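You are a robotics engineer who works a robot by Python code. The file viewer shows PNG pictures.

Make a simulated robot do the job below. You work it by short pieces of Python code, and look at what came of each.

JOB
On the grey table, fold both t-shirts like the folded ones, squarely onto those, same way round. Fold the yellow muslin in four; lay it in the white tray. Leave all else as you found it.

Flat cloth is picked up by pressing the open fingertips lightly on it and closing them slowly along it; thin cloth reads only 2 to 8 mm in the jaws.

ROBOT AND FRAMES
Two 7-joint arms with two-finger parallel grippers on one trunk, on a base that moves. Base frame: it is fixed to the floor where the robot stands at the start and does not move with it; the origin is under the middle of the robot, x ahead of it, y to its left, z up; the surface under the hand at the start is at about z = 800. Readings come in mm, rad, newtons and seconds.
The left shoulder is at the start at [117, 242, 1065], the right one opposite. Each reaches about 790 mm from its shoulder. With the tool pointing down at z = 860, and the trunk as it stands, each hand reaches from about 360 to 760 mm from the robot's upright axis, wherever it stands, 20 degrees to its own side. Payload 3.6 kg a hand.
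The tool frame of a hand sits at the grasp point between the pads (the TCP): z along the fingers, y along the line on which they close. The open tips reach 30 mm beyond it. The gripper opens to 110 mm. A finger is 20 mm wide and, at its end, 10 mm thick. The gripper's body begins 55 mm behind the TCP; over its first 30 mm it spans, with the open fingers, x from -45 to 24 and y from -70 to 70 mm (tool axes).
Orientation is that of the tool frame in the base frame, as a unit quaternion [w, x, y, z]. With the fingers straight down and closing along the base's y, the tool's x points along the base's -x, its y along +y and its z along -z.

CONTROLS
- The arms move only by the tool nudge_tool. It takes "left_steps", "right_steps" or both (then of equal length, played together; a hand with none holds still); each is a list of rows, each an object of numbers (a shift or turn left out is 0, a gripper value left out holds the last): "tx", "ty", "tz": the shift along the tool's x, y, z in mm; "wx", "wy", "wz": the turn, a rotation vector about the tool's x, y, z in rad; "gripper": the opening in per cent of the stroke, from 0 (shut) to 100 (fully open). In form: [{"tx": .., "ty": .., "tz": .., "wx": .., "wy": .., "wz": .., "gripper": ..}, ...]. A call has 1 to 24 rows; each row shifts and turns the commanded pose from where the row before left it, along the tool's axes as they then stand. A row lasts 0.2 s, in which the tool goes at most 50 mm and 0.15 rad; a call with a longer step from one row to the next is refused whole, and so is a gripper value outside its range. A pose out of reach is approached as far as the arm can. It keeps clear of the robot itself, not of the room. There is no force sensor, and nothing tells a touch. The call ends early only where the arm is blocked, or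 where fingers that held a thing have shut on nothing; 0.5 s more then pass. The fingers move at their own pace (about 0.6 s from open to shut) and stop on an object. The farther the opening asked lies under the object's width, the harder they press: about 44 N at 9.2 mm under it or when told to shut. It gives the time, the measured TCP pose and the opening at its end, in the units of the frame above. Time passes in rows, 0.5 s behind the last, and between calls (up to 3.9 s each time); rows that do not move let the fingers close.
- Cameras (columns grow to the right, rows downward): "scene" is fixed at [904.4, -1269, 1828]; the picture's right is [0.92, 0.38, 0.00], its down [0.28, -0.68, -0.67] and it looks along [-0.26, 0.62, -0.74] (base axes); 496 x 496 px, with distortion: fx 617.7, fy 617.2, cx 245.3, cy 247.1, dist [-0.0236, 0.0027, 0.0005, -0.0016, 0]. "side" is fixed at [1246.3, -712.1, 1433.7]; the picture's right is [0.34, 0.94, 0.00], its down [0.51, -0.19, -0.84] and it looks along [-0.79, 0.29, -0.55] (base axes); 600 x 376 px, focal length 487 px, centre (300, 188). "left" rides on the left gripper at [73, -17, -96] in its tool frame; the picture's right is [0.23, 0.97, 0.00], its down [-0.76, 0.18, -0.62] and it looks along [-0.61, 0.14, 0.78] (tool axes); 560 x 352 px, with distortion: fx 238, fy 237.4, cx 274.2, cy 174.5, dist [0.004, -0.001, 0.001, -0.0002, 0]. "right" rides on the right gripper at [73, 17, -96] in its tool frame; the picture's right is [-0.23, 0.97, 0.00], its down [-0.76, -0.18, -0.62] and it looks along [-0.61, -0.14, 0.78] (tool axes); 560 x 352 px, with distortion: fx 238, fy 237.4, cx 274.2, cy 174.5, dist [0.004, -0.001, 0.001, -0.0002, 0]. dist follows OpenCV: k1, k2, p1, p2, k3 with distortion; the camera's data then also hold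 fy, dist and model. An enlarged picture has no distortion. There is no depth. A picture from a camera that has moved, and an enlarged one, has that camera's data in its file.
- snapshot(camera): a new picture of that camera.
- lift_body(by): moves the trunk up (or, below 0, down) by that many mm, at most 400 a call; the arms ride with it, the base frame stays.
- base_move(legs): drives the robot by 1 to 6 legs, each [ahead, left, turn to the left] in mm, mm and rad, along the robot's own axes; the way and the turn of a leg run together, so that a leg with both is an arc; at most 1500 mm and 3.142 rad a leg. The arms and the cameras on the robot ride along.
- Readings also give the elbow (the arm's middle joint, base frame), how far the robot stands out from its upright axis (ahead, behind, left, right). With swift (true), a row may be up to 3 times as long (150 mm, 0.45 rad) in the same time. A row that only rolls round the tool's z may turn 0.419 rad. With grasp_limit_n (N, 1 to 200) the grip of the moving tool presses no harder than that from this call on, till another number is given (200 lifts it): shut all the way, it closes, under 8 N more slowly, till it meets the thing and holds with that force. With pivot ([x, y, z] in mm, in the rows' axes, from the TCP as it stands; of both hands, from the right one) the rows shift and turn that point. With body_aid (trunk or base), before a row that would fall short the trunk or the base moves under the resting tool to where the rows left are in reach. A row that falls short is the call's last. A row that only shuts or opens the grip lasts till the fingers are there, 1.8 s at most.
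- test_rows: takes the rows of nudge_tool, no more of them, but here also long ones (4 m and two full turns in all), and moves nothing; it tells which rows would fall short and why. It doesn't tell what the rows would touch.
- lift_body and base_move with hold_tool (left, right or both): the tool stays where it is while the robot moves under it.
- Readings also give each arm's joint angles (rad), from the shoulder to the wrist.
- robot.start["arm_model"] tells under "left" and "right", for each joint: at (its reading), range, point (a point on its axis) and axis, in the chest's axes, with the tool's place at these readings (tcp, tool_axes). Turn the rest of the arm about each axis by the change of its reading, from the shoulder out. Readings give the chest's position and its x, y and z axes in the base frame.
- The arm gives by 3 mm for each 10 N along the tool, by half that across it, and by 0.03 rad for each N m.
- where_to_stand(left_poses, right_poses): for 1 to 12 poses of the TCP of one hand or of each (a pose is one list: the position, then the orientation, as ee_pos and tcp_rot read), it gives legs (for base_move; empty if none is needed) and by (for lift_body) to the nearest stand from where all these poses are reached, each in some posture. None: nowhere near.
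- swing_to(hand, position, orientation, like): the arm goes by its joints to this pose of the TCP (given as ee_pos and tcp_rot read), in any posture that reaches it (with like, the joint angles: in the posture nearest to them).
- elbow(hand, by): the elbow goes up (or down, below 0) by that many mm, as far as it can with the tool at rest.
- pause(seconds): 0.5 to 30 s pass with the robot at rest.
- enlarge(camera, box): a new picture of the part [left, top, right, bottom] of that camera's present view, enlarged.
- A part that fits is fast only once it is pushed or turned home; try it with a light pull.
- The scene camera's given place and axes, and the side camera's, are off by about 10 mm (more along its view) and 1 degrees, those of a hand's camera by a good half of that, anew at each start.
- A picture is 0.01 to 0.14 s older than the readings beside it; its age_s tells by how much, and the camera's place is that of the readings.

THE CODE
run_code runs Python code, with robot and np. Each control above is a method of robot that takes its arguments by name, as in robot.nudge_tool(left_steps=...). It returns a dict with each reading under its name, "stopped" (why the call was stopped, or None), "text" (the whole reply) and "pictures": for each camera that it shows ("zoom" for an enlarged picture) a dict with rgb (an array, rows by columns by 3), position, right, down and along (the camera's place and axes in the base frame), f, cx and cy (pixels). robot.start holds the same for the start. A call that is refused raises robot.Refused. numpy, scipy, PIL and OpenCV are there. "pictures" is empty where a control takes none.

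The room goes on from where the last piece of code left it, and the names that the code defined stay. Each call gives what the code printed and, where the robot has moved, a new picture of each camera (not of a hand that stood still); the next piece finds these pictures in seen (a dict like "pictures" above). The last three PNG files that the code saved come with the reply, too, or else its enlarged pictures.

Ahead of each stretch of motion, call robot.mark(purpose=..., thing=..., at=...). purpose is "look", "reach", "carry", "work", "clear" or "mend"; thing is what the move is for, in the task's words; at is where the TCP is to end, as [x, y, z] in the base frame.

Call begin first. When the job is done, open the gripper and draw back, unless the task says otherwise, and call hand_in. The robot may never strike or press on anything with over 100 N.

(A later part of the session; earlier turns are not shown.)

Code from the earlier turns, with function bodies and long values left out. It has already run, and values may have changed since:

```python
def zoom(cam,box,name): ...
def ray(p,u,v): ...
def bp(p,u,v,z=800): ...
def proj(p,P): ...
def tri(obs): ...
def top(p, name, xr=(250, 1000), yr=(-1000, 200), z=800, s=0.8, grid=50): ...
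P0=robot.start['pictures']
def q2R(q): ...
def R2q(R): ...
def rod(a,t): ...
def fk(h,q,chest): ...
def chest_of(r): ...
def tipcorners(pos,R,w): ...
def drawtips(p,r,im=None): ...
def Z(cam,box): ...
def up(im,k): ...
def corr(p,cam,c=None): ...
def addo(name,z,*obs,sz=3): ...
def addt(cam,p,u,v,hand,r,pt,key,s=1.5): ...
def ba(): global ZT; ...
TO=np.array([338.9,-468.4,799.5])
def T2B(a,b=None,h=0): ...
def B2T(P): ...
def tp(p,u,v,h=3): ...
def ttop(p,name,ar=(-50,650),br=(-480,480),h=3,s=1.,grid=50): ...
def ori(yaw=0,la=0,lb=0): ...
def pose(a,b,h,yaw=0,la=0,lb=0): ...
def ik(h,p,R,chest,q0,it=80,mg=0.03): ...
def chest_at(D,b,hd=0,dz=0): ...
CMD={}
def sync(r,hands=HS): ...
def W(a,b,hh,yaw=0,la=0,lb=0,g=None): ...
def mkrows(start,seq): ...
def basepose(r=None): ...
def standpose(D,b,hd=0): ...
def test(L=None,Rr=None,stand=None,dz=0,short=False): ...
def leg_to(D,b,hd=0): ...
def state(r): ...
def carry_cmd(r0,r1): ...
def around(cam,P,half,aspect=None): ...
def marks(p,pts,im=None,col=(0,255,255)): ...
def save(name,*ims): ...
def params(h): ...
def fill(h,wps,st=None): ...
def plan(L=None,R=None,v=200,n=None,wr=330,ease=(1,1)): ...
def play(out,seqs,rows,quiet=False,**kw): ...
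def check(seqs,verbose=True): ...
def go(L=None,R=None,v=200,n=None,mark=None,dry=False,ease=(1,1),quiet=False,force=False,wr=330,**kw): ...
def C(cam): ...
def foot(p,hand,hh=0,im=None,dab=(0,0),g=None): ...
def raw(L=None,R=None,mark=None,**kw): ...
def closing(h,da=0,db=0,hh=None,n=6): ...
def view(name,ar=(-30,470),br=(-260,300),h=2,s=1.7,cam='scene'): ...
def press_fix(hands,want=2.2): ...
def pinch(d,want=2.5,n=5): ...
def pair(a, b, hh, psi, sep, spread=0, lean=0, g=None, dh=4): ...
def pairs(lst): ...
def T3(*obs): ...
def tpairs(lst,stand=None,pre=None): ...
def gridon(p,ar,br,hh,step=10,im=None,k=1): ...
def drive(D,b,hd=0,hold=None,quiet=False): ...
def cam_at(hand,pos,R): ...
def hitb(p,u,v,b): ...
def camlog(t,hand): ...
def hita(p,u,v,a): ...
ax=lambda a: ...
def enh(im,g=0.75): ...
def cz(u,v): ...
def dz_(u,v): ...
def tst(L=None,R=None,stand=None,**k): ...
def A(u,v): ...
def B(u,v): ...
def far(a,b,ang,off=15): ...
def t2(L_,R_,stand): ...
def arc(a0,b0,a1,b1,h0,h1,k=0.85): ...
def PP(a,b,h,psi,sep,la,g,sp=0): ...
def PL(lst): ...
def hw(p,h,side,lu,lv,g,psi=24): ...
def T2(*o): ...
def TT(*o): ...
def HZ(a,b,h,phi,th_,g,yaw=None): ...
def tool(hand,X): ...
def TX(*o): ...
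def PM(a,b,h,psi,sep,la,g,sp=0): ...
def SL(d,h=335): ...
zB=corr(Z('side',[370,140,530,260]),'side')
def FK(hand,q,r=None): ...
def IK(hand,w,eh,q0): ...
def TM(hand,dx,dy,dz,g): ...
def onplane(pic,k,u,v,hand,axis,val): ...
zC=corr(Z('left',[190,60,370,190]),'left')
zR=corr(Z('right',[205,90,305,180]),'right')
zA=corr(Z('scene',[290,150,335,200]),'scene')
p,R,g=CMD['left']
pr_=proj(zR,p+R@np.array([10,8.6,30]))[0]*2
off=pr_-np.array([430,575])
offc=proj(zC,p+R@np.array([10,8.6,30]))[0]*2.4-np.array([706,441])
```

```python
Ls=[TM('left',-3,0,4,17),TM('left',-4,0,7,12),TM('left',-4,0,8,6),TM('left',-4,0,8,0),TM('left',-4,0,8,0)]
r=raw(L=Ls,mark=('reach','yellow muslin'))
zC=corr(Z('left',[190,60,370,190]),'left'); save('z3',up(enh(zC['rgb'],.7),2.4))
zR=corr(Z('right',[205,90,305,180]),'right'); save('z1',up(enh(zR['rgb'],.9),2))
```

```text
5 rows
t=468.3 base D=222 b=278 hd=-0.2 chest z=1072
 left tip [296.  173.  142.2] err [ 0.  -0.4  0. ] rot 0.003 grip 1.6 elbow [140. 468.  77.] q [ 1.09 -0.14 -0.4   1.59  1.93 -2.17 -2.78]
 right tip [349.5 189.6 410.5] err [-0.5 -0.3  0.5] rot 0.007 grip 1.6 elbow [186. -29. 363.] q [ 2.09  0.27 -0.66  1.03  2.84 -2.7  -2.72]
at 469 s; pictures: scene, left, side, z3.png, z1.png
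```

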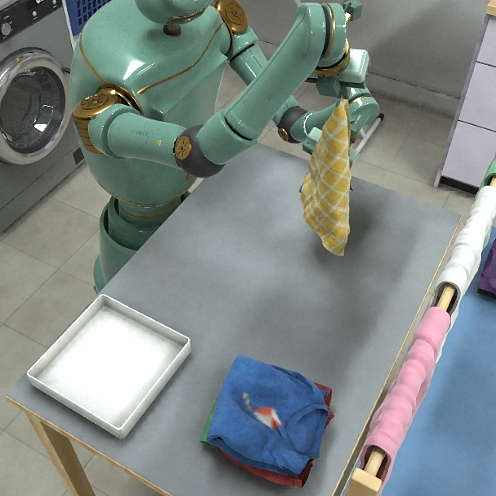

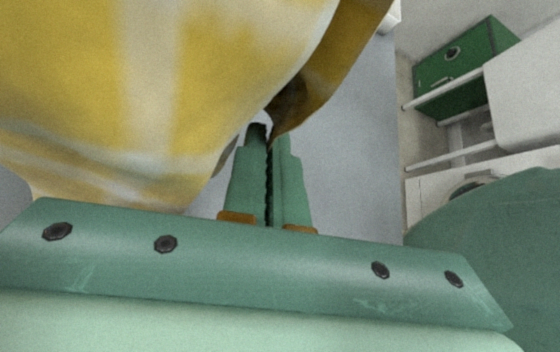

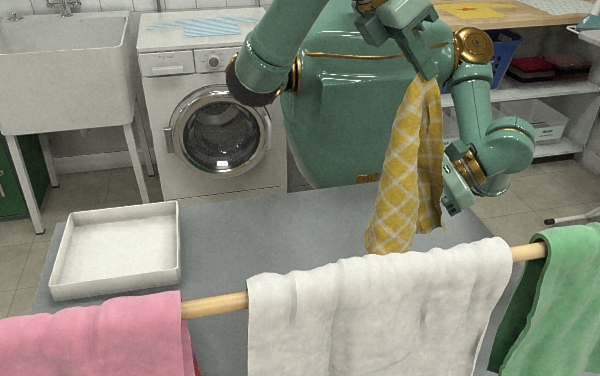

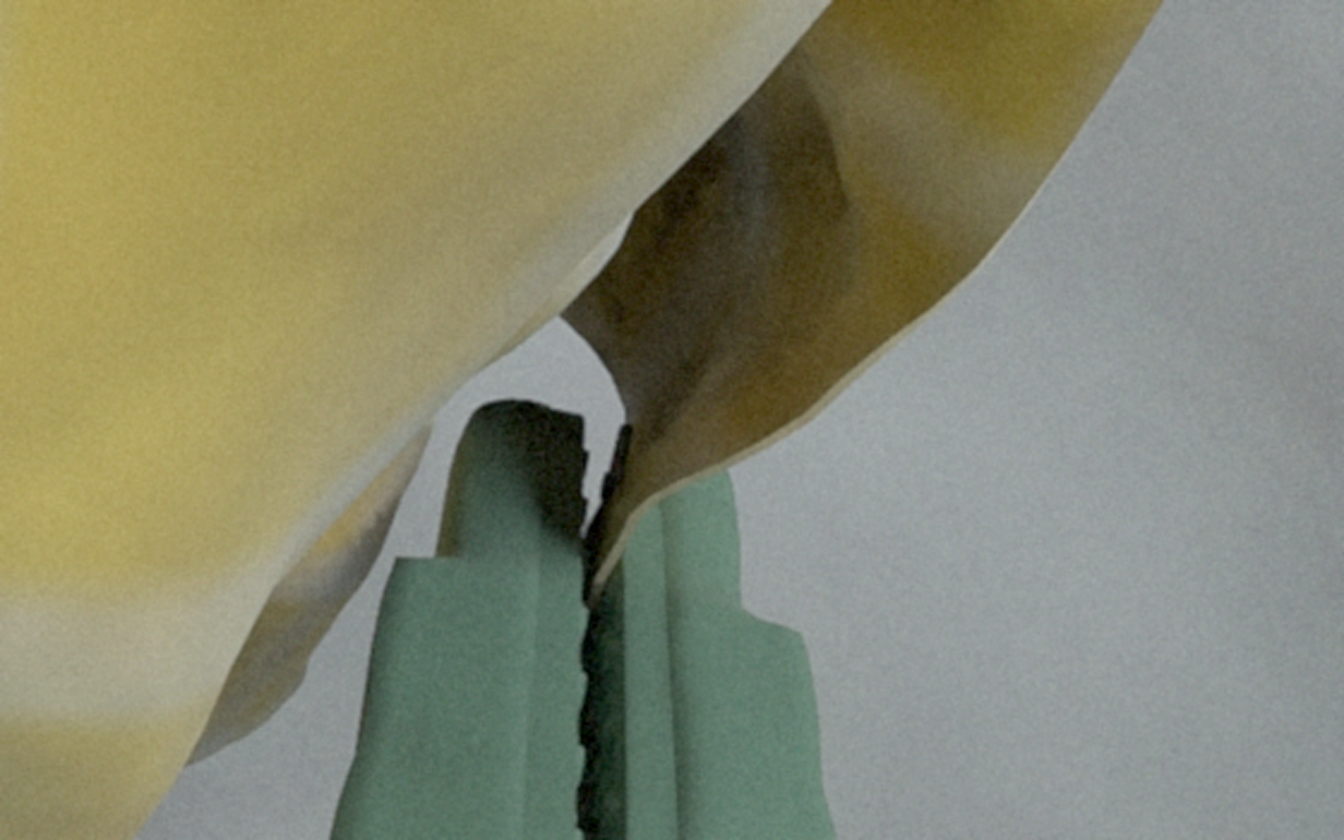

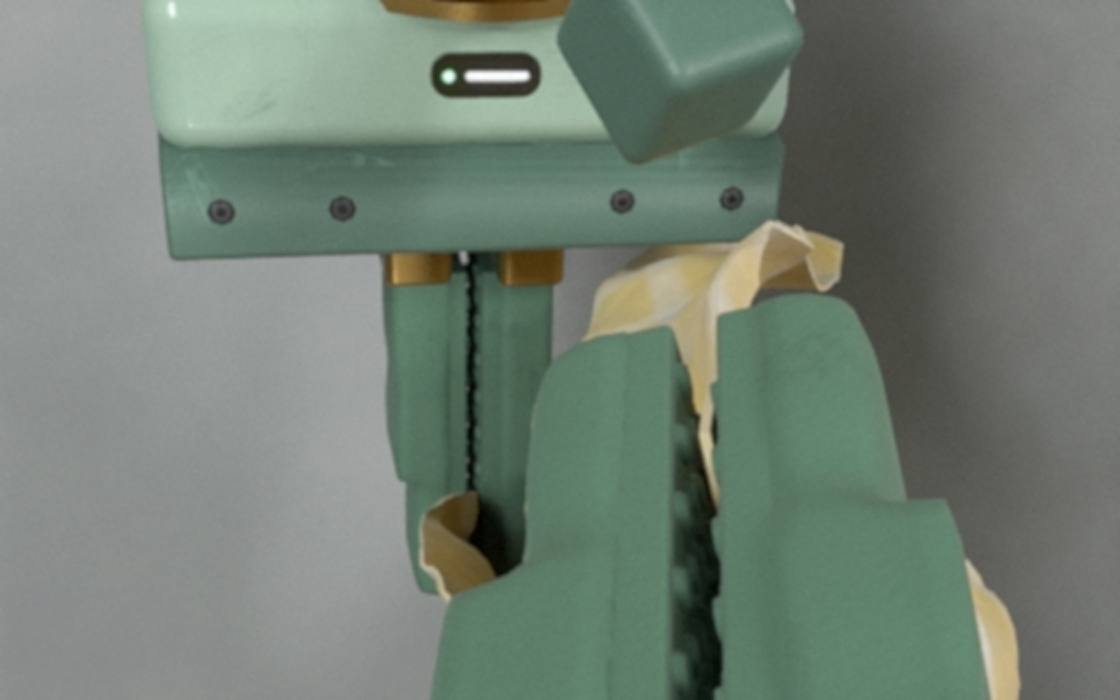

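```python
LS=[HZ(285,215,160,-95,52,0,yaw=-262),(255,275,215,-262,2,-32,0),(220,325,290,-262,12,-8,0),(203,356,335,-262,15,8,0)]
RS=[(342,185,410,245,8,31,0),(315,165,400,195,17,22,0),(268,122,370,140,20,10,0),(240,92,340,98,15,3,0)]
print([round(float(np.linalg.norm(np.array(l[:3])-np.array(r_[:3])))) for l,r_ in zip(LS,RS)])
r=go(L=LS,R=RS,v=220,mark=('work','yellow muslin'))
r=robot.pause(seconds=1.0)
zB=corr(Z('side',[320,50,540,270]),'side'); save('z1',up(zB['rgb'],2.6))
zA=corr(Z('scene',[230,50,350,250]),'scene'); save('z2',up(zA['rgb'],2))
```

```text
[258, 223, 223, 267]
test: 27 rows; left hand would fall short: row 23, 24 (row 23: joint 5 at its end (1 is at the shoulder); short by 7.0 mm and 0.035 rad; another posture of the arm reaches the last pose; with body_aid the robot looks for a place from which the rows are in reach)
Traceback (most recent call last):
  File "code235", line 4, in <module>
    r=go(L=LS,R=RS,v=220,mark=('work','yellow muslin'))
  File "code16", line 55, in go
    if not ok and not force: raise RuntimeError('not in reach')
                             ^^^^^^^^^^^^^^^^^^^^^^^^^^^^^^^^^^
RuntimeError: not in reach
at 469 s; pictures: scene, side
```

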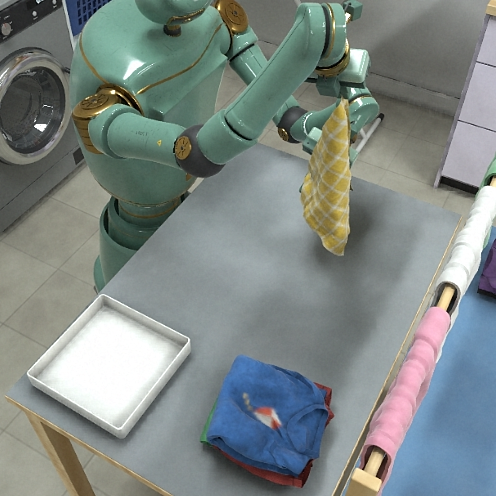

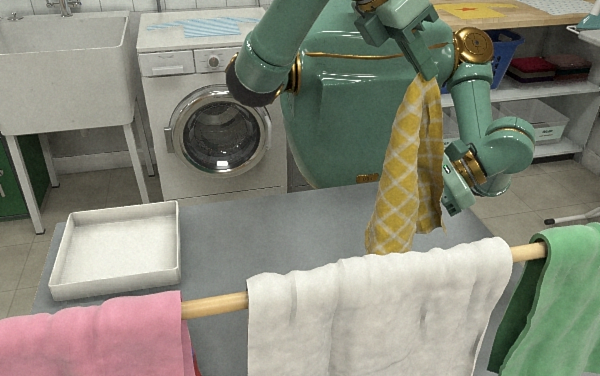

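```python
LS[-2]=(225,325,285,-262,15,-10,0); LS[-1]=(210,356,328,-262,20,5,0); RS[-1]=(247,92,333,98,20,3,0)
r=go(L=LS,R=RS,v=220,mark=('work','yellow muslin'))
r=robot.pause(seconds=1.0)
zB=corr(Z('side',[320,50,540,270]),'side'); save('z1',up(zB['rgb'],2.6))
zA=corr(Z('scene',[230,50,350,250]),'scene'); save('z2',up(zA['rgb'],2))
```

```text
27 rows
t=475.0 base D=222 b=278 hd=-0.2 chest z=1070
 left tip [209.4 355.7 327.5] err [-0.5 -0.3 -0.5] rot 0.003 grip 1.6 elbow [123. 617. 461.] q [ 2.54  0.4  -1.4   1.88  2.84 -2.34 -2.18]
 right tip [246.9  91.7 333.7] err [ 0.  -0.2  0.7] rot 0.006 grip 1.6 elbow [  51. -165.  448.] q [ 2.72  0.8  -1.68  1.92  2.71 -2.02  0.11]
at 476 s; pictures: scene, right, left, side, z1.png, z2.png
```

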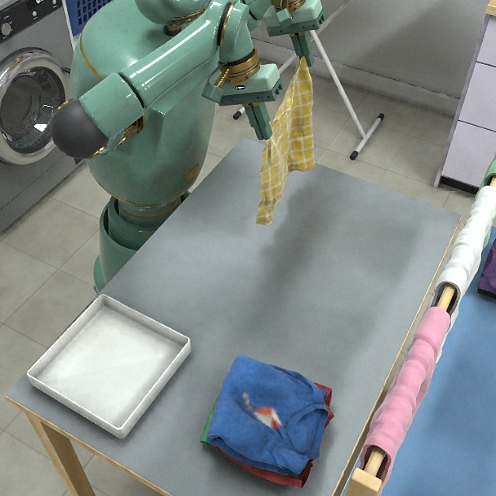

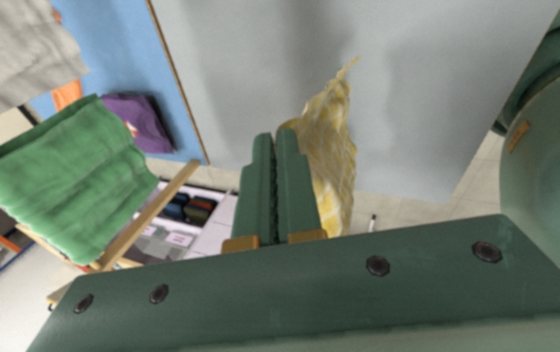

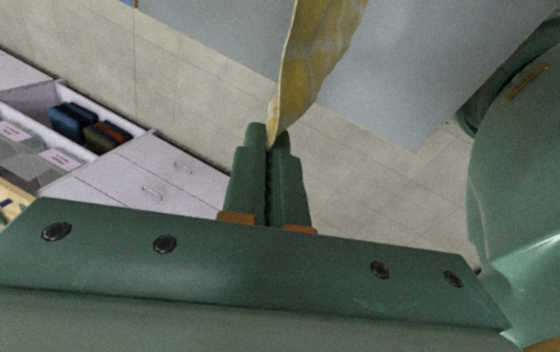

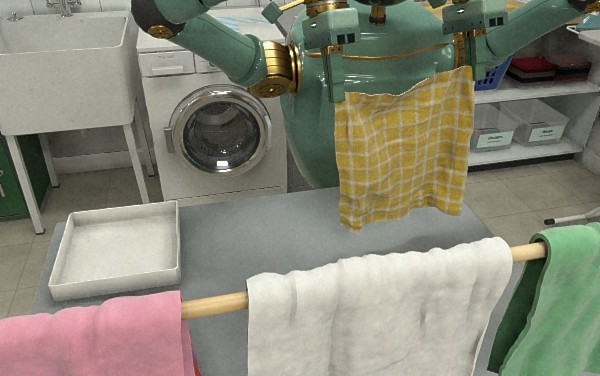

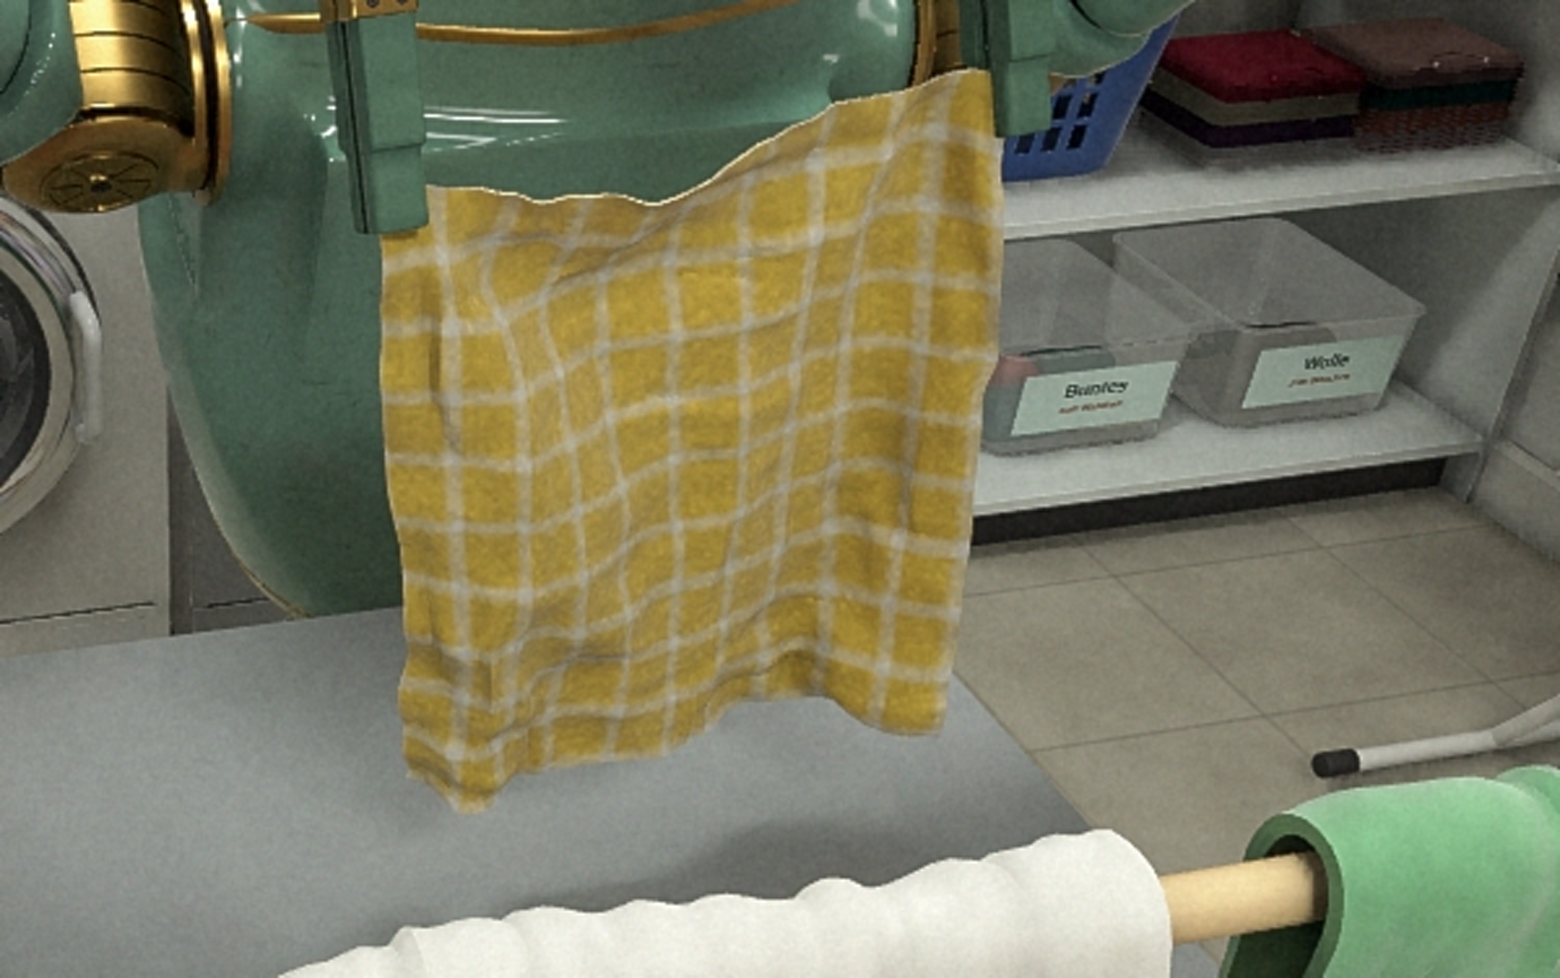

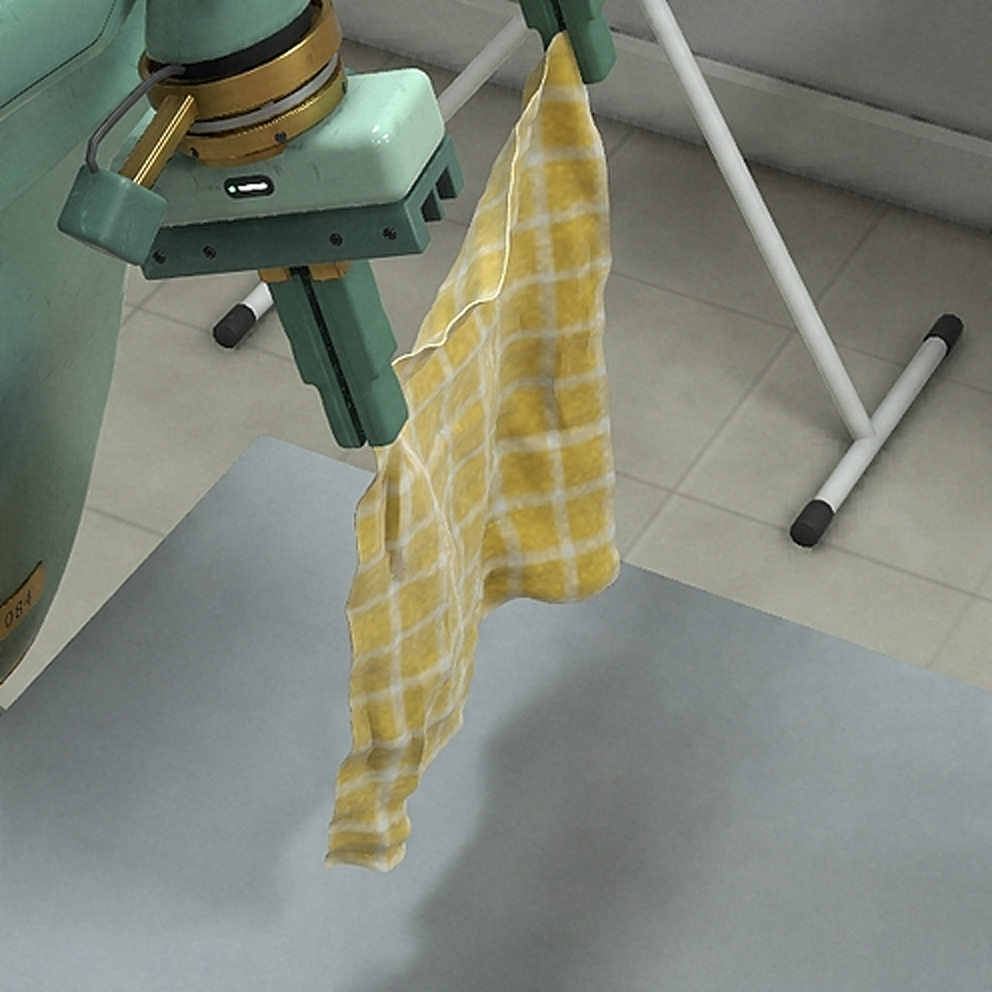

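```python
for nm,s,d in [('C1',(608,590),(940,732)),('C1+1',(565,603),(875,728)),('C1+2',(520,597),(822,697)),('C3',(326,862),(407,775)),('C3b',(392,870),(478,811)),('Ledge5',(605,385),(982,420)),('Ledge8',(617,520),(962,612)),('sag',(495,298),(650,204)),('Ltip',(600,82),(1025,136)),('Rtip',(385,446),(395,233))]:
    print(nm,TT((zA,2,*s),(zB,2.6,*d)))
zR=corr(Z('right',[270,40,400,240]),'right'); save('z1',up(zR['rgb'],2.4))
```

```text
C1 (array([244., 360.,  57.]), [[0.4, -3.3], [-1.6, 2.3]])
C1+1 (array([232., 337.,  57.]), [[0.0, -0.3], [-0.2, 0.2]])
C1+2 (array([216., 317.,  68.]), [[-0.1, 0.6], [0.3, -0.4]])
C3 (array([218., 120.,  59.]), [[0.0, 0.8], [0.3, -0.6]])
C3b (array([238., 145.,  47.]), [[0.0, -2.7], [-1.1, 1.8]])
Ledge5 (array([241., 342., 206.]), [[4.5, -16.9], [-9.6, 11.6]])
Ledge8 (array([250., 350., 120.]), [[2.2, -11.2], [-5.9, 7.6]])
sag (array([249., 189., 331.]), [[0.2, -0.8], [-0.4, 0.5]])
Ltip (array([215., 359., 328.]), [[0.8, -2.5], [-1.4, 1.8]])
Rtip (array([254.,  90., 330.]), [[0.6, -3.5], [-1.6, 2.4]])
at 476 s; pictures: z1.png
```

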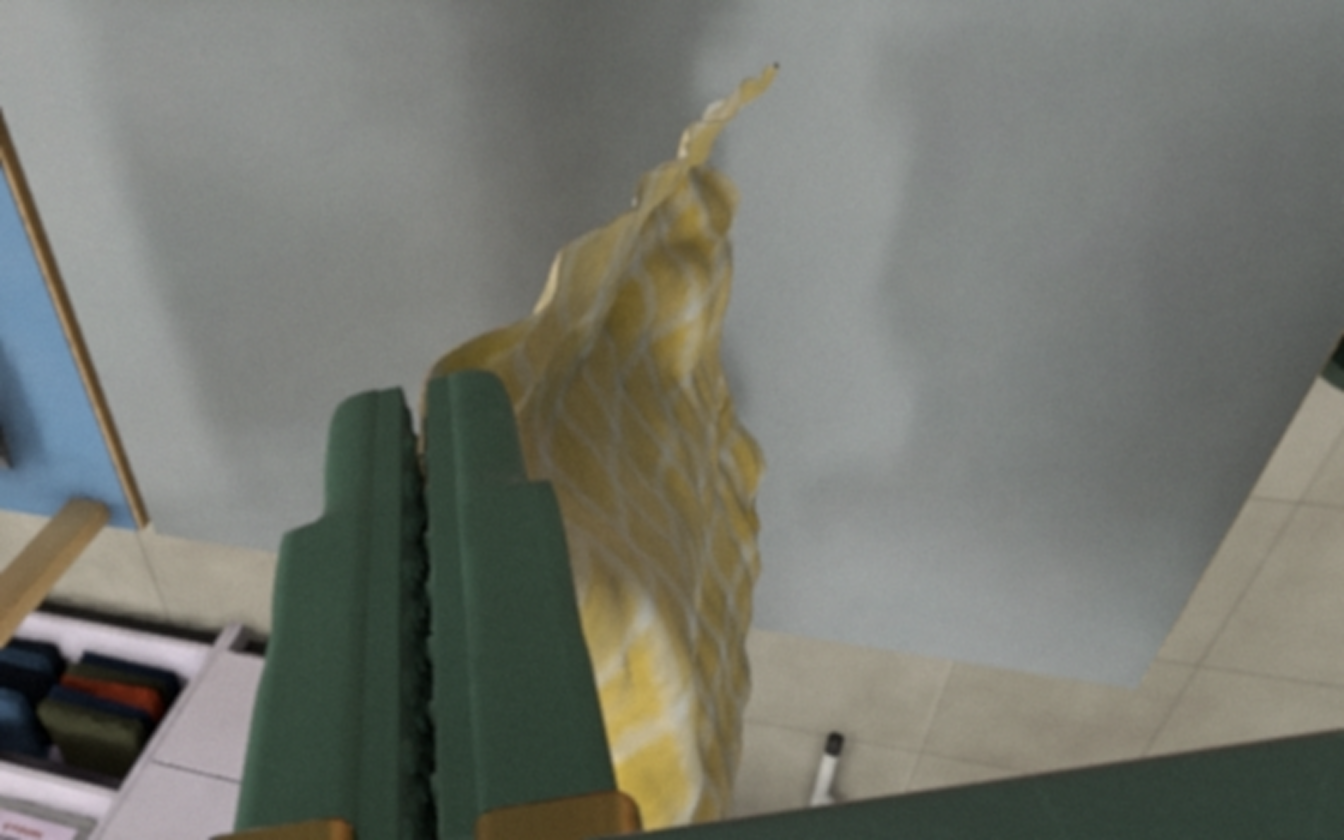

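```python
def PM(a,b,h,psi,sep,la,g,dy=0,lbL=0):
    l,r_=PP(a,b,h,psi,sep,la,g,0); l=list(l); l[3]+=-180+dy; l[5]+=lbL; return tuple(l),r_
def PML(lst):
    x=[PM(*w) for w in lst]; return [w[0] for w in x],[w[1] for w in x]
LL_,RL_=PML([(190,226,305,8,278,22,0,0,0),(192,226,280,8,282,22,0,0,0),(235,228,255,8,282,18,0),(320,230,205,7,282,14,0,4),(410,232,135,6,282,12,0,8),(475,234,70,5,282,14,0,12),(502,235,35,5,282,18,0,14)])
print(go(L=LL_,R=RL_,v=150,dry=True))
LF,RF=PML([(470,233,85,5,282,16,0,12),(400,228,130,5,282,16,0,8),(320,222,110,5,282,20,0,4),(260,217,55,5,282,28,0,0),(240,215,12,5,282,35,0,0)])
print(t2(LL_+LF,RL_+RF,None))
```

```text
test: 18 rows; every row is in reach
True
every row is in reach
at 476 s; pictures: scene, side
```

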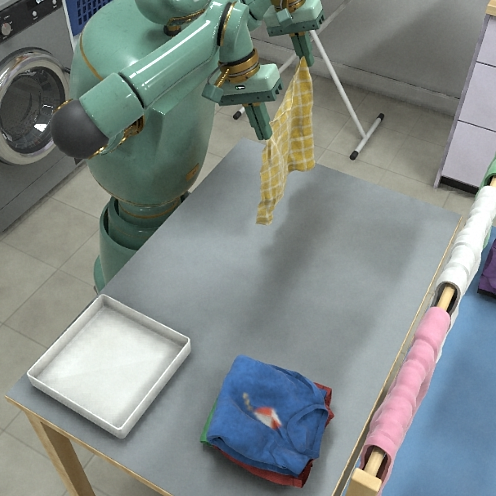

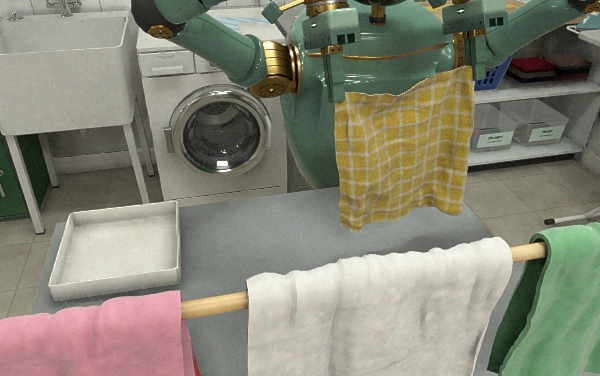

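```python
LL_,RL_=PML([(196,218,308,6,278,22,0,2,0),(194,215,284,5,282,22,0,3,0),(235,218,258,5,282,18,0,4),(320,226,208,5,282,14,0,6),(410,234,138,5,282,12,0,10),(472,239,72,5,282,14,0,13),(498,241,38,5,282,18,0,15)])
r=go(L=LL_,R=RL_,v=130,mark=('work','yellow muslin'))
zB=corr(Z('side',[290,150,500,280]),'side'); save('z1',up(zB['rgb'],2.4))
zA=corr(Z('scene',[220,140,420,300]),'scene'); save('z2',up(zA['rgb'],2))
```

```text
20 rows
t=480.5 base D=222 b=279 hd=-0.2 chest z=1070
 left tip [485.2 380.6  37.5] err [-0.3 -0.9 -0.4] rot 0.008 grip 1.6 elbow [203. 564. 208.] q [ 1.62  0.22 -1.21  1.11  1.59 -1.89 -2.96]
 right tip [509.5 101.   41.8] err [-0.5  0.5 -0.6] rot 0.009 grip 1.6 elbow [195. -55. 261.] q [ 1.83  0.39 -1.59  1.04  1.85 -1.53 -0.55]
at 480 s; pictures: scene, right, left, side, z1.png, z2.png
```

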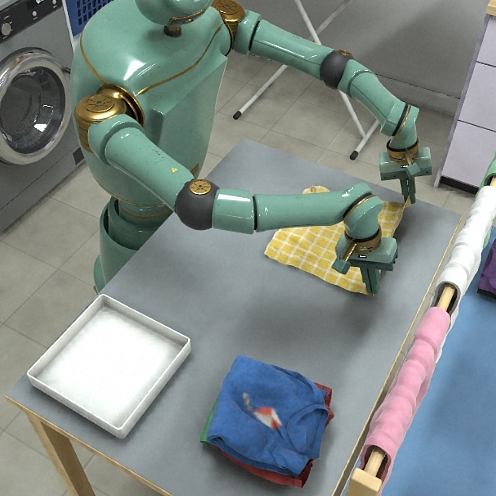

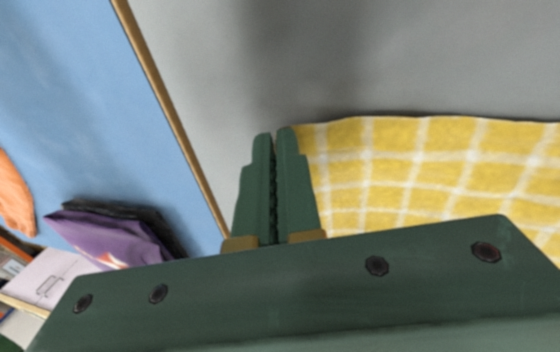

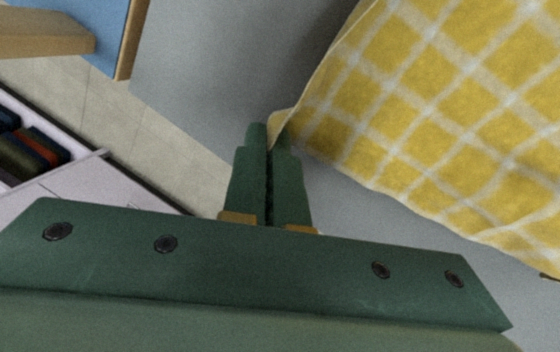

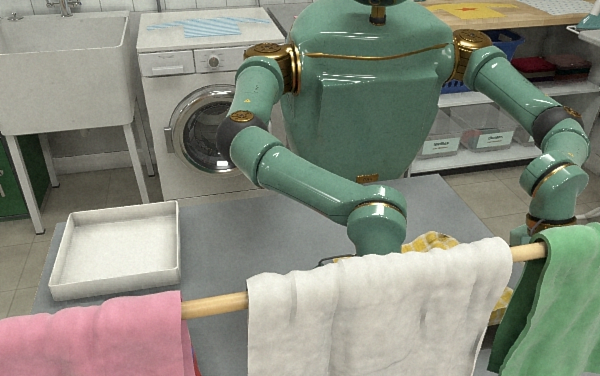

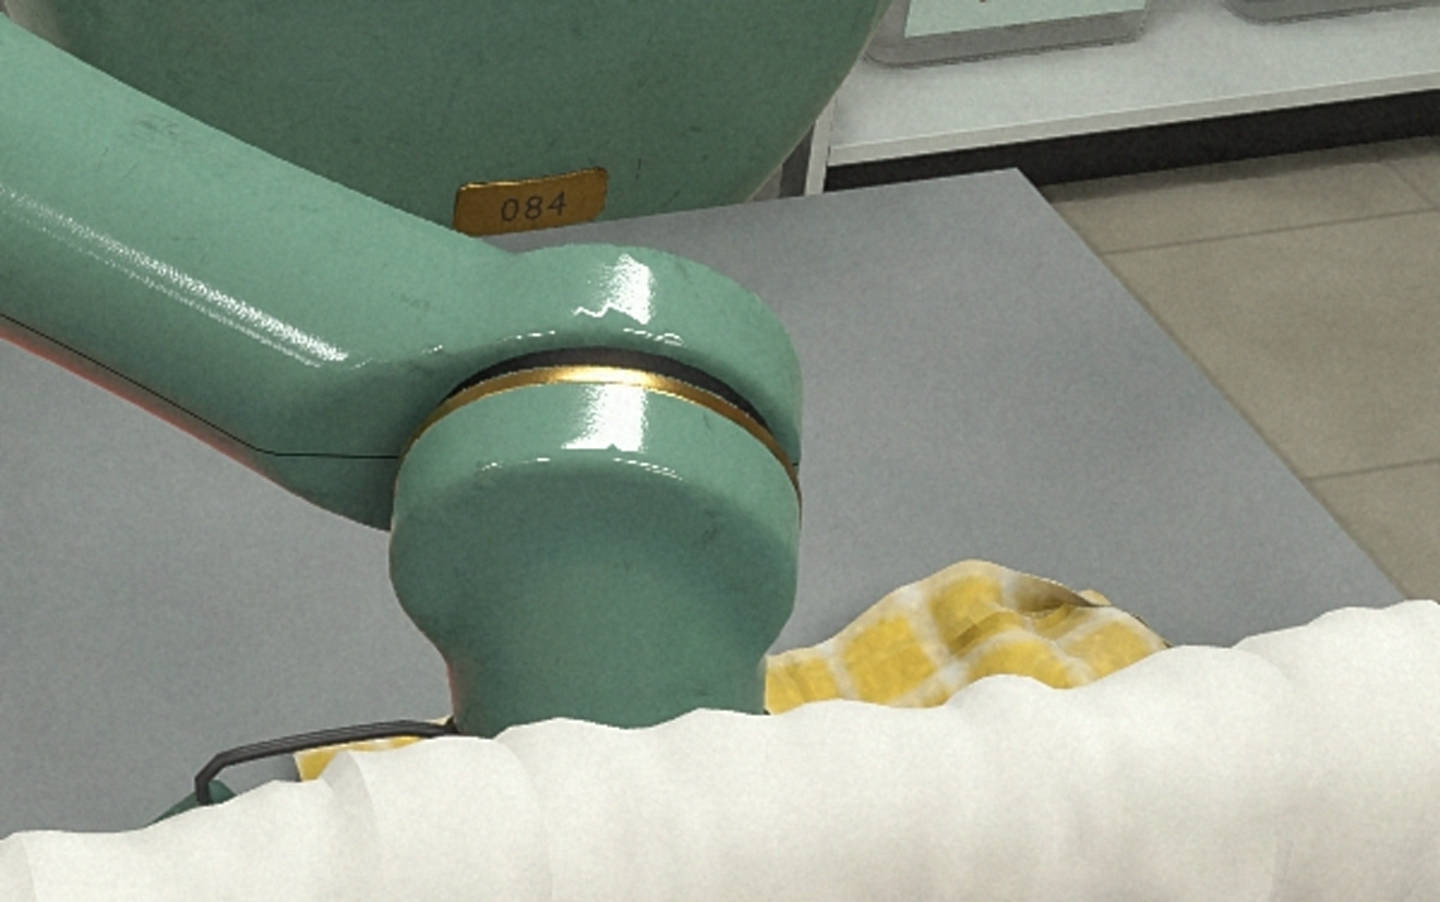

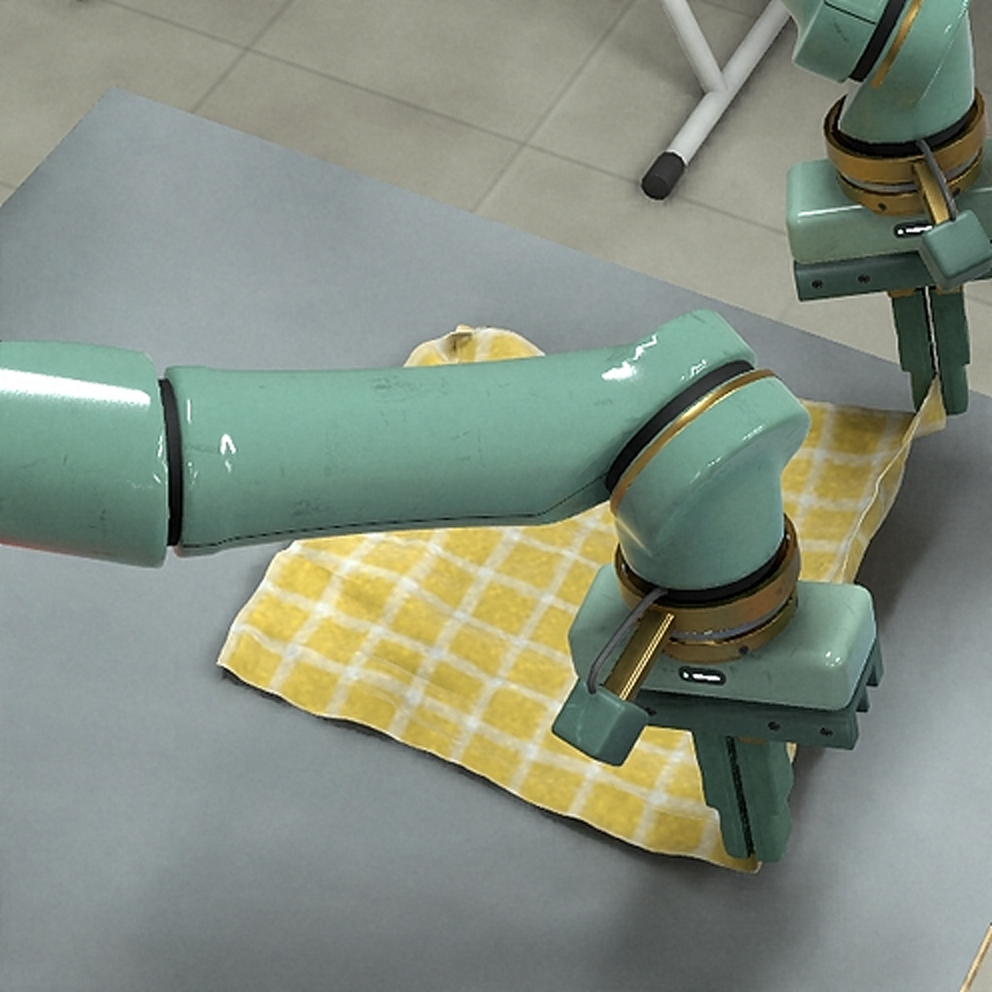

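```python
zB=corr(Z('side',[400,215,470,258]),'side'); save('z1',up(enh(zB['rgb'],1.1),2))
zA=corr(Z('scene',[295,175,340,205]),'scene'); save('z2',up(enh(zA['rgb'],1.2),1.6))
zC=corr(Z('left',[440,180,560,300]),'left'); save('z3',up(enh(zC['rgb'],1),2))
zz=corr(Z('scene',[240,160,420,310]),'scene'); print('C3',tp(zA if 0 else corr(P0['scene'],'scene'),264,254.5,5))
print('hump',TT((zA,1.6,260,400),(zB,2,600,275)))
```

```text
C3 [254.5  93.    5. ]
hump (array([267., 296.,  47.]), [[0.9, -10.9], [-5.7, 8.6]])
at 480 s; pictures: z1.png, z2.png, z3.png
```

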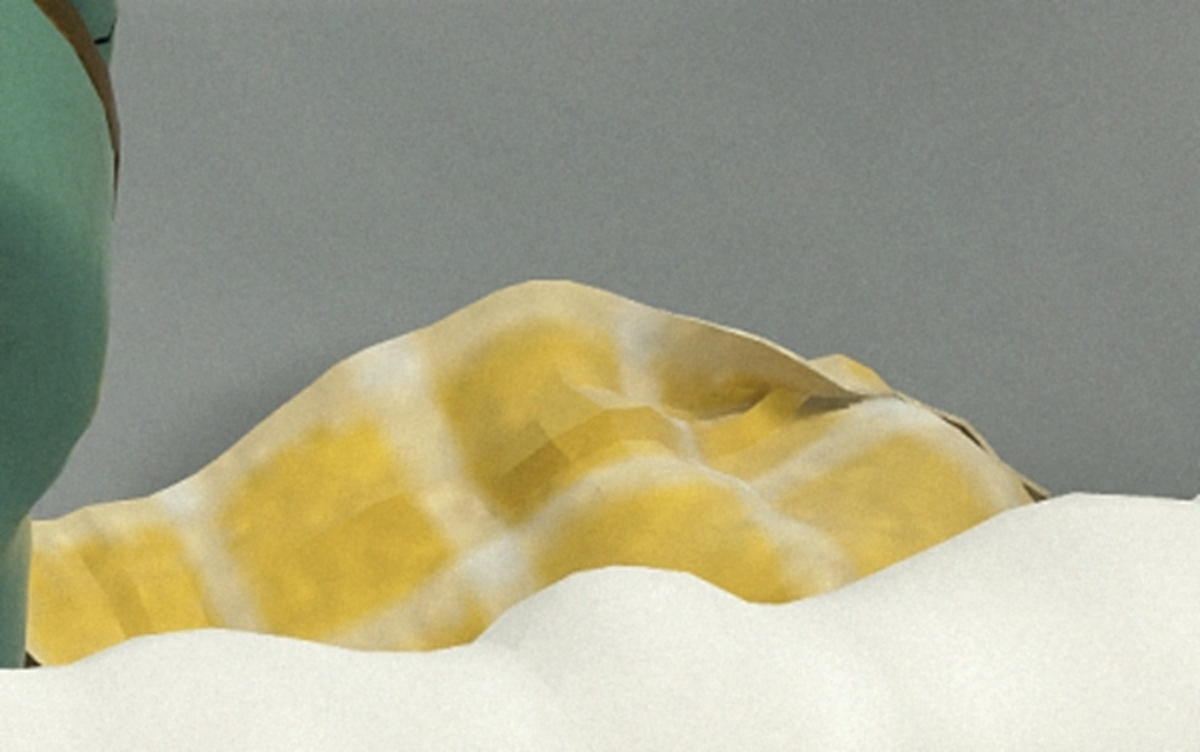

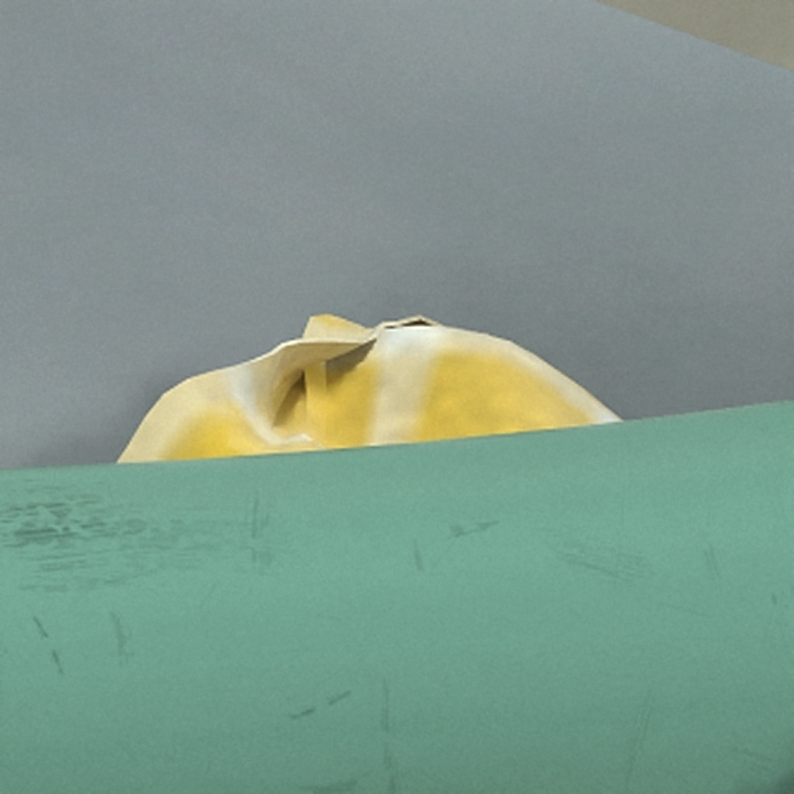

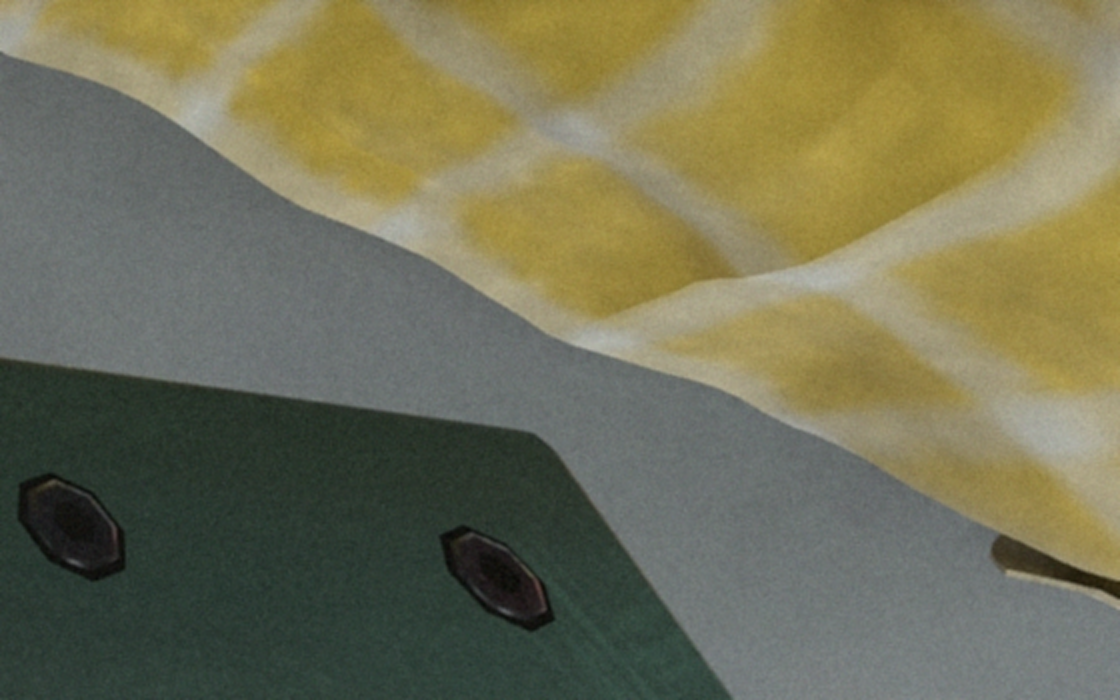

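```python
LU,RU=PML([(462,238,90,5,282,16,0,12),(385,232,170,5,282,16,0,9),(295,228,250,4,282,18,0,6),(215,228,308,3,282,22,0,4),(160,232,318,3,282,24,0,4)])
print(go(L=LU,R=RU,v=150,dry=True))
st=(425,96,0)
seq=[(-43,50,318,3,282,24,0,4),(-45,50,230,3,282,16,0,4),(-40,50,150,3,282,10,0,4),(20,52,105,3,282,10,0,6),(120,57,65,3,282,12,0,10),(230,63,42,3,282,14,0,15),(305,67,35,3,282,18,0,19),
 (275,65,85,3,282,16,0,15),(205,62,130,3,282,16,0,10),(130,58,110,3,282,20,0,5),(80,55,55,3,282,28,0,0),(65,55,12,3,282,35,0,0)]
L_,R_=PML(seq); print(t2(L_,R_,st))
```

```text
test: 17 rows; every row is in reach
True
left hand would fall short: row 7 (row 7: joint 7 at its end (1 is at the shoulder); short by 4.0 mm and 0.0 rad; another posture of the arm reaches the last pose; with b
at 480 s; pictures: scene, side
```

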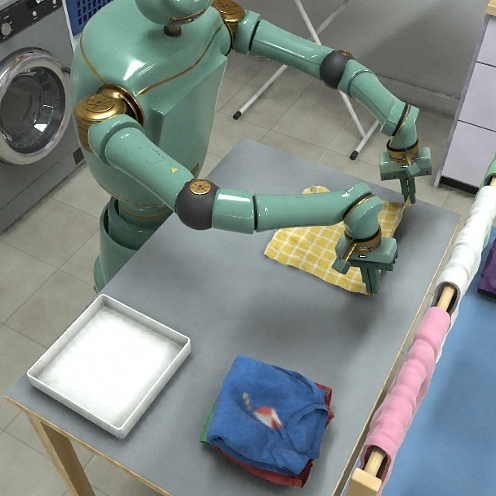

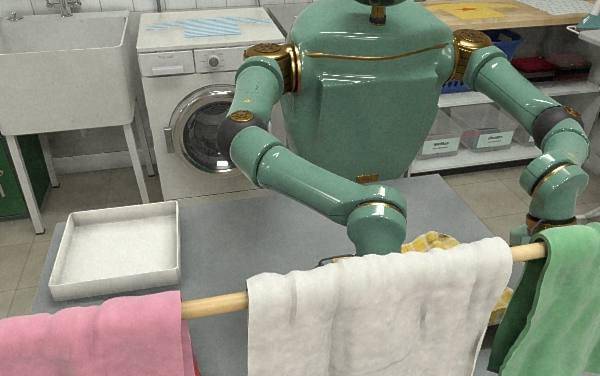

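```python
sd=corr(P0['side'],'side'); print([tp(sd,u,v,-TO[2]) for u,v in ((450,176),(560,160),(42,233),(10,222),(140,205))])
r=go(L=LU,R=RU,v=190,mark=('mend','yellow muslin'))
zB=corr(Z('side',[300,30,520,250]),'side'); save('z1',up(zB['rgb'],2))
```

```text
[array([-1113.7,  1211.6,  -799.5]), array([-1128.2,  1926.3,  -799.5]), array([-1089.6,  -899.1,  -799.5]), array([-1215.9, -1067. ,  -799.5]), array([-1219.2,  -459.1,  -799.5])]
14 rows
t=483.9 base D=222 b=278 hd=-0.2 chest z=1072
 left tip [152.1 373.2 318.7] err [-0.5  0.3  0.7] rot 0.005 grip 1.6 elbow [102. 650. 466.] q [ 2.59  0.51 -1.31  2.14  2.84 -2.22 -2.08]
 right tip [166.6  91.1 322.9] err [-0.8 -0.   0.4] rot 0.006 grip 1.6 elbow [  29. -186.  440.] q [ 2.74  0.89 -1.51  2.23  2.81 -2.11  0.48]
at 484 s; pictures: scene, right, left, side, z1.png
```

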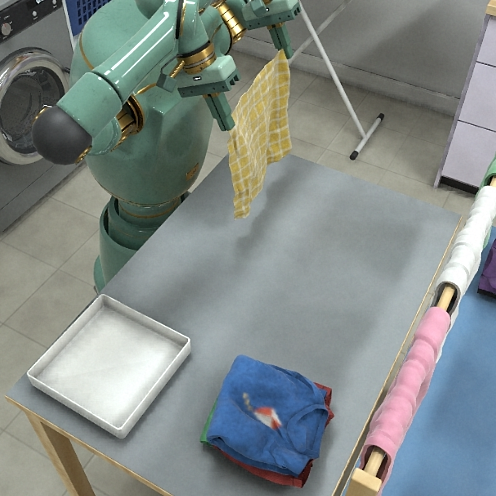

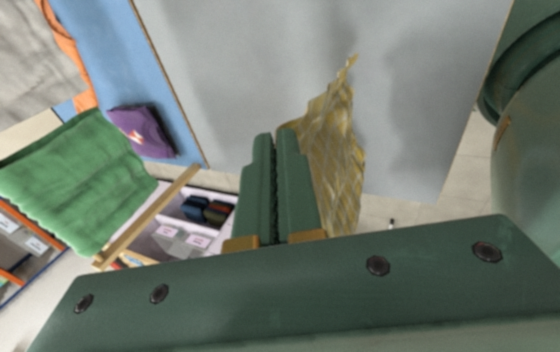

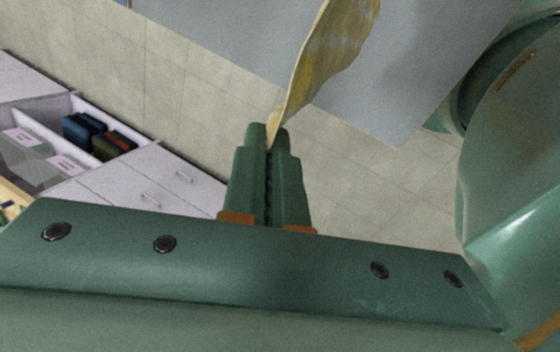

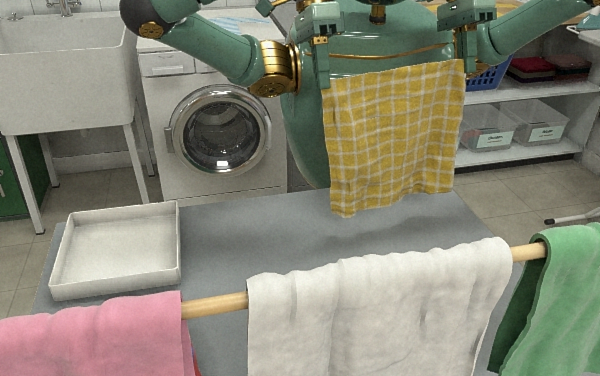

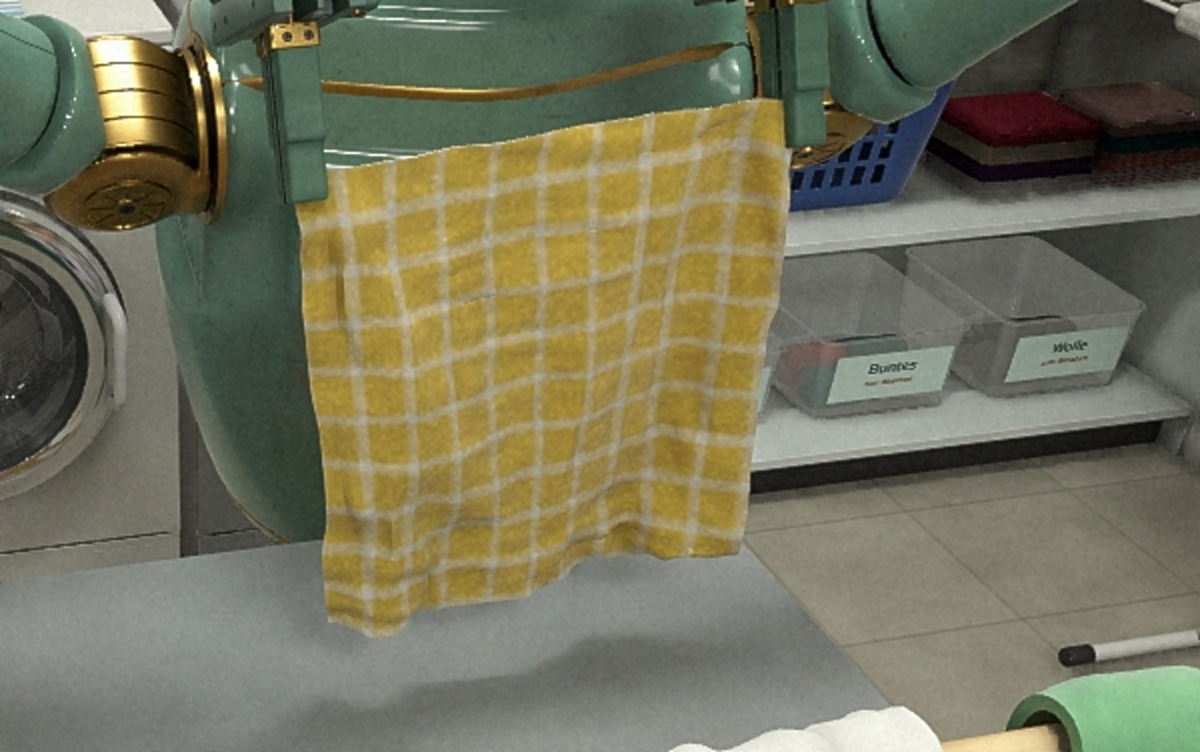

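```python
robot.mark(purpose='mend',thing='yellow muslin',at=[float(x) for x in T2B(np.array([-36,-91,352.]))])
r=drive(425,96,0)
zB=corr(Z('side',[220,30,420,230]),'side'); save('z1',up(zB['rgb'],2))
zA=corr(Z('scene',[100,60,260,260]),'scene'); save('z2',up(zA['rgb'],1.6))
print(params('left').round(1),params('right').round(1))
```

```text
t=486.4 base D=423 b=97 hd=0.2 chest z=1072
 left tip [-50.4 194.4 318.1] err [0. 0. 0.] rot 0.000 grip 1.6 elbow [-101.  470.  466.] q [ 2.59  0.51 -1.31  2.14  2.84 -2.22 -2.08]
 right tip [-34.8 -87.4 323. ] err [0. 0. 0.] rot 0.000 grip 1.6 elbow [-171. -365.  441.] q [ 2.74  0.89 -1.51  2.23  2.81 -2.11  0.48]
[ -50.4  194.4  318.1 -262.6   23.9    1.4    0. ] [-34.8 -87.4 323.   93.5  24.    1.2   0. ]
at 487 s; pictures: scene, right, left, side, z1.png, z2.png
```

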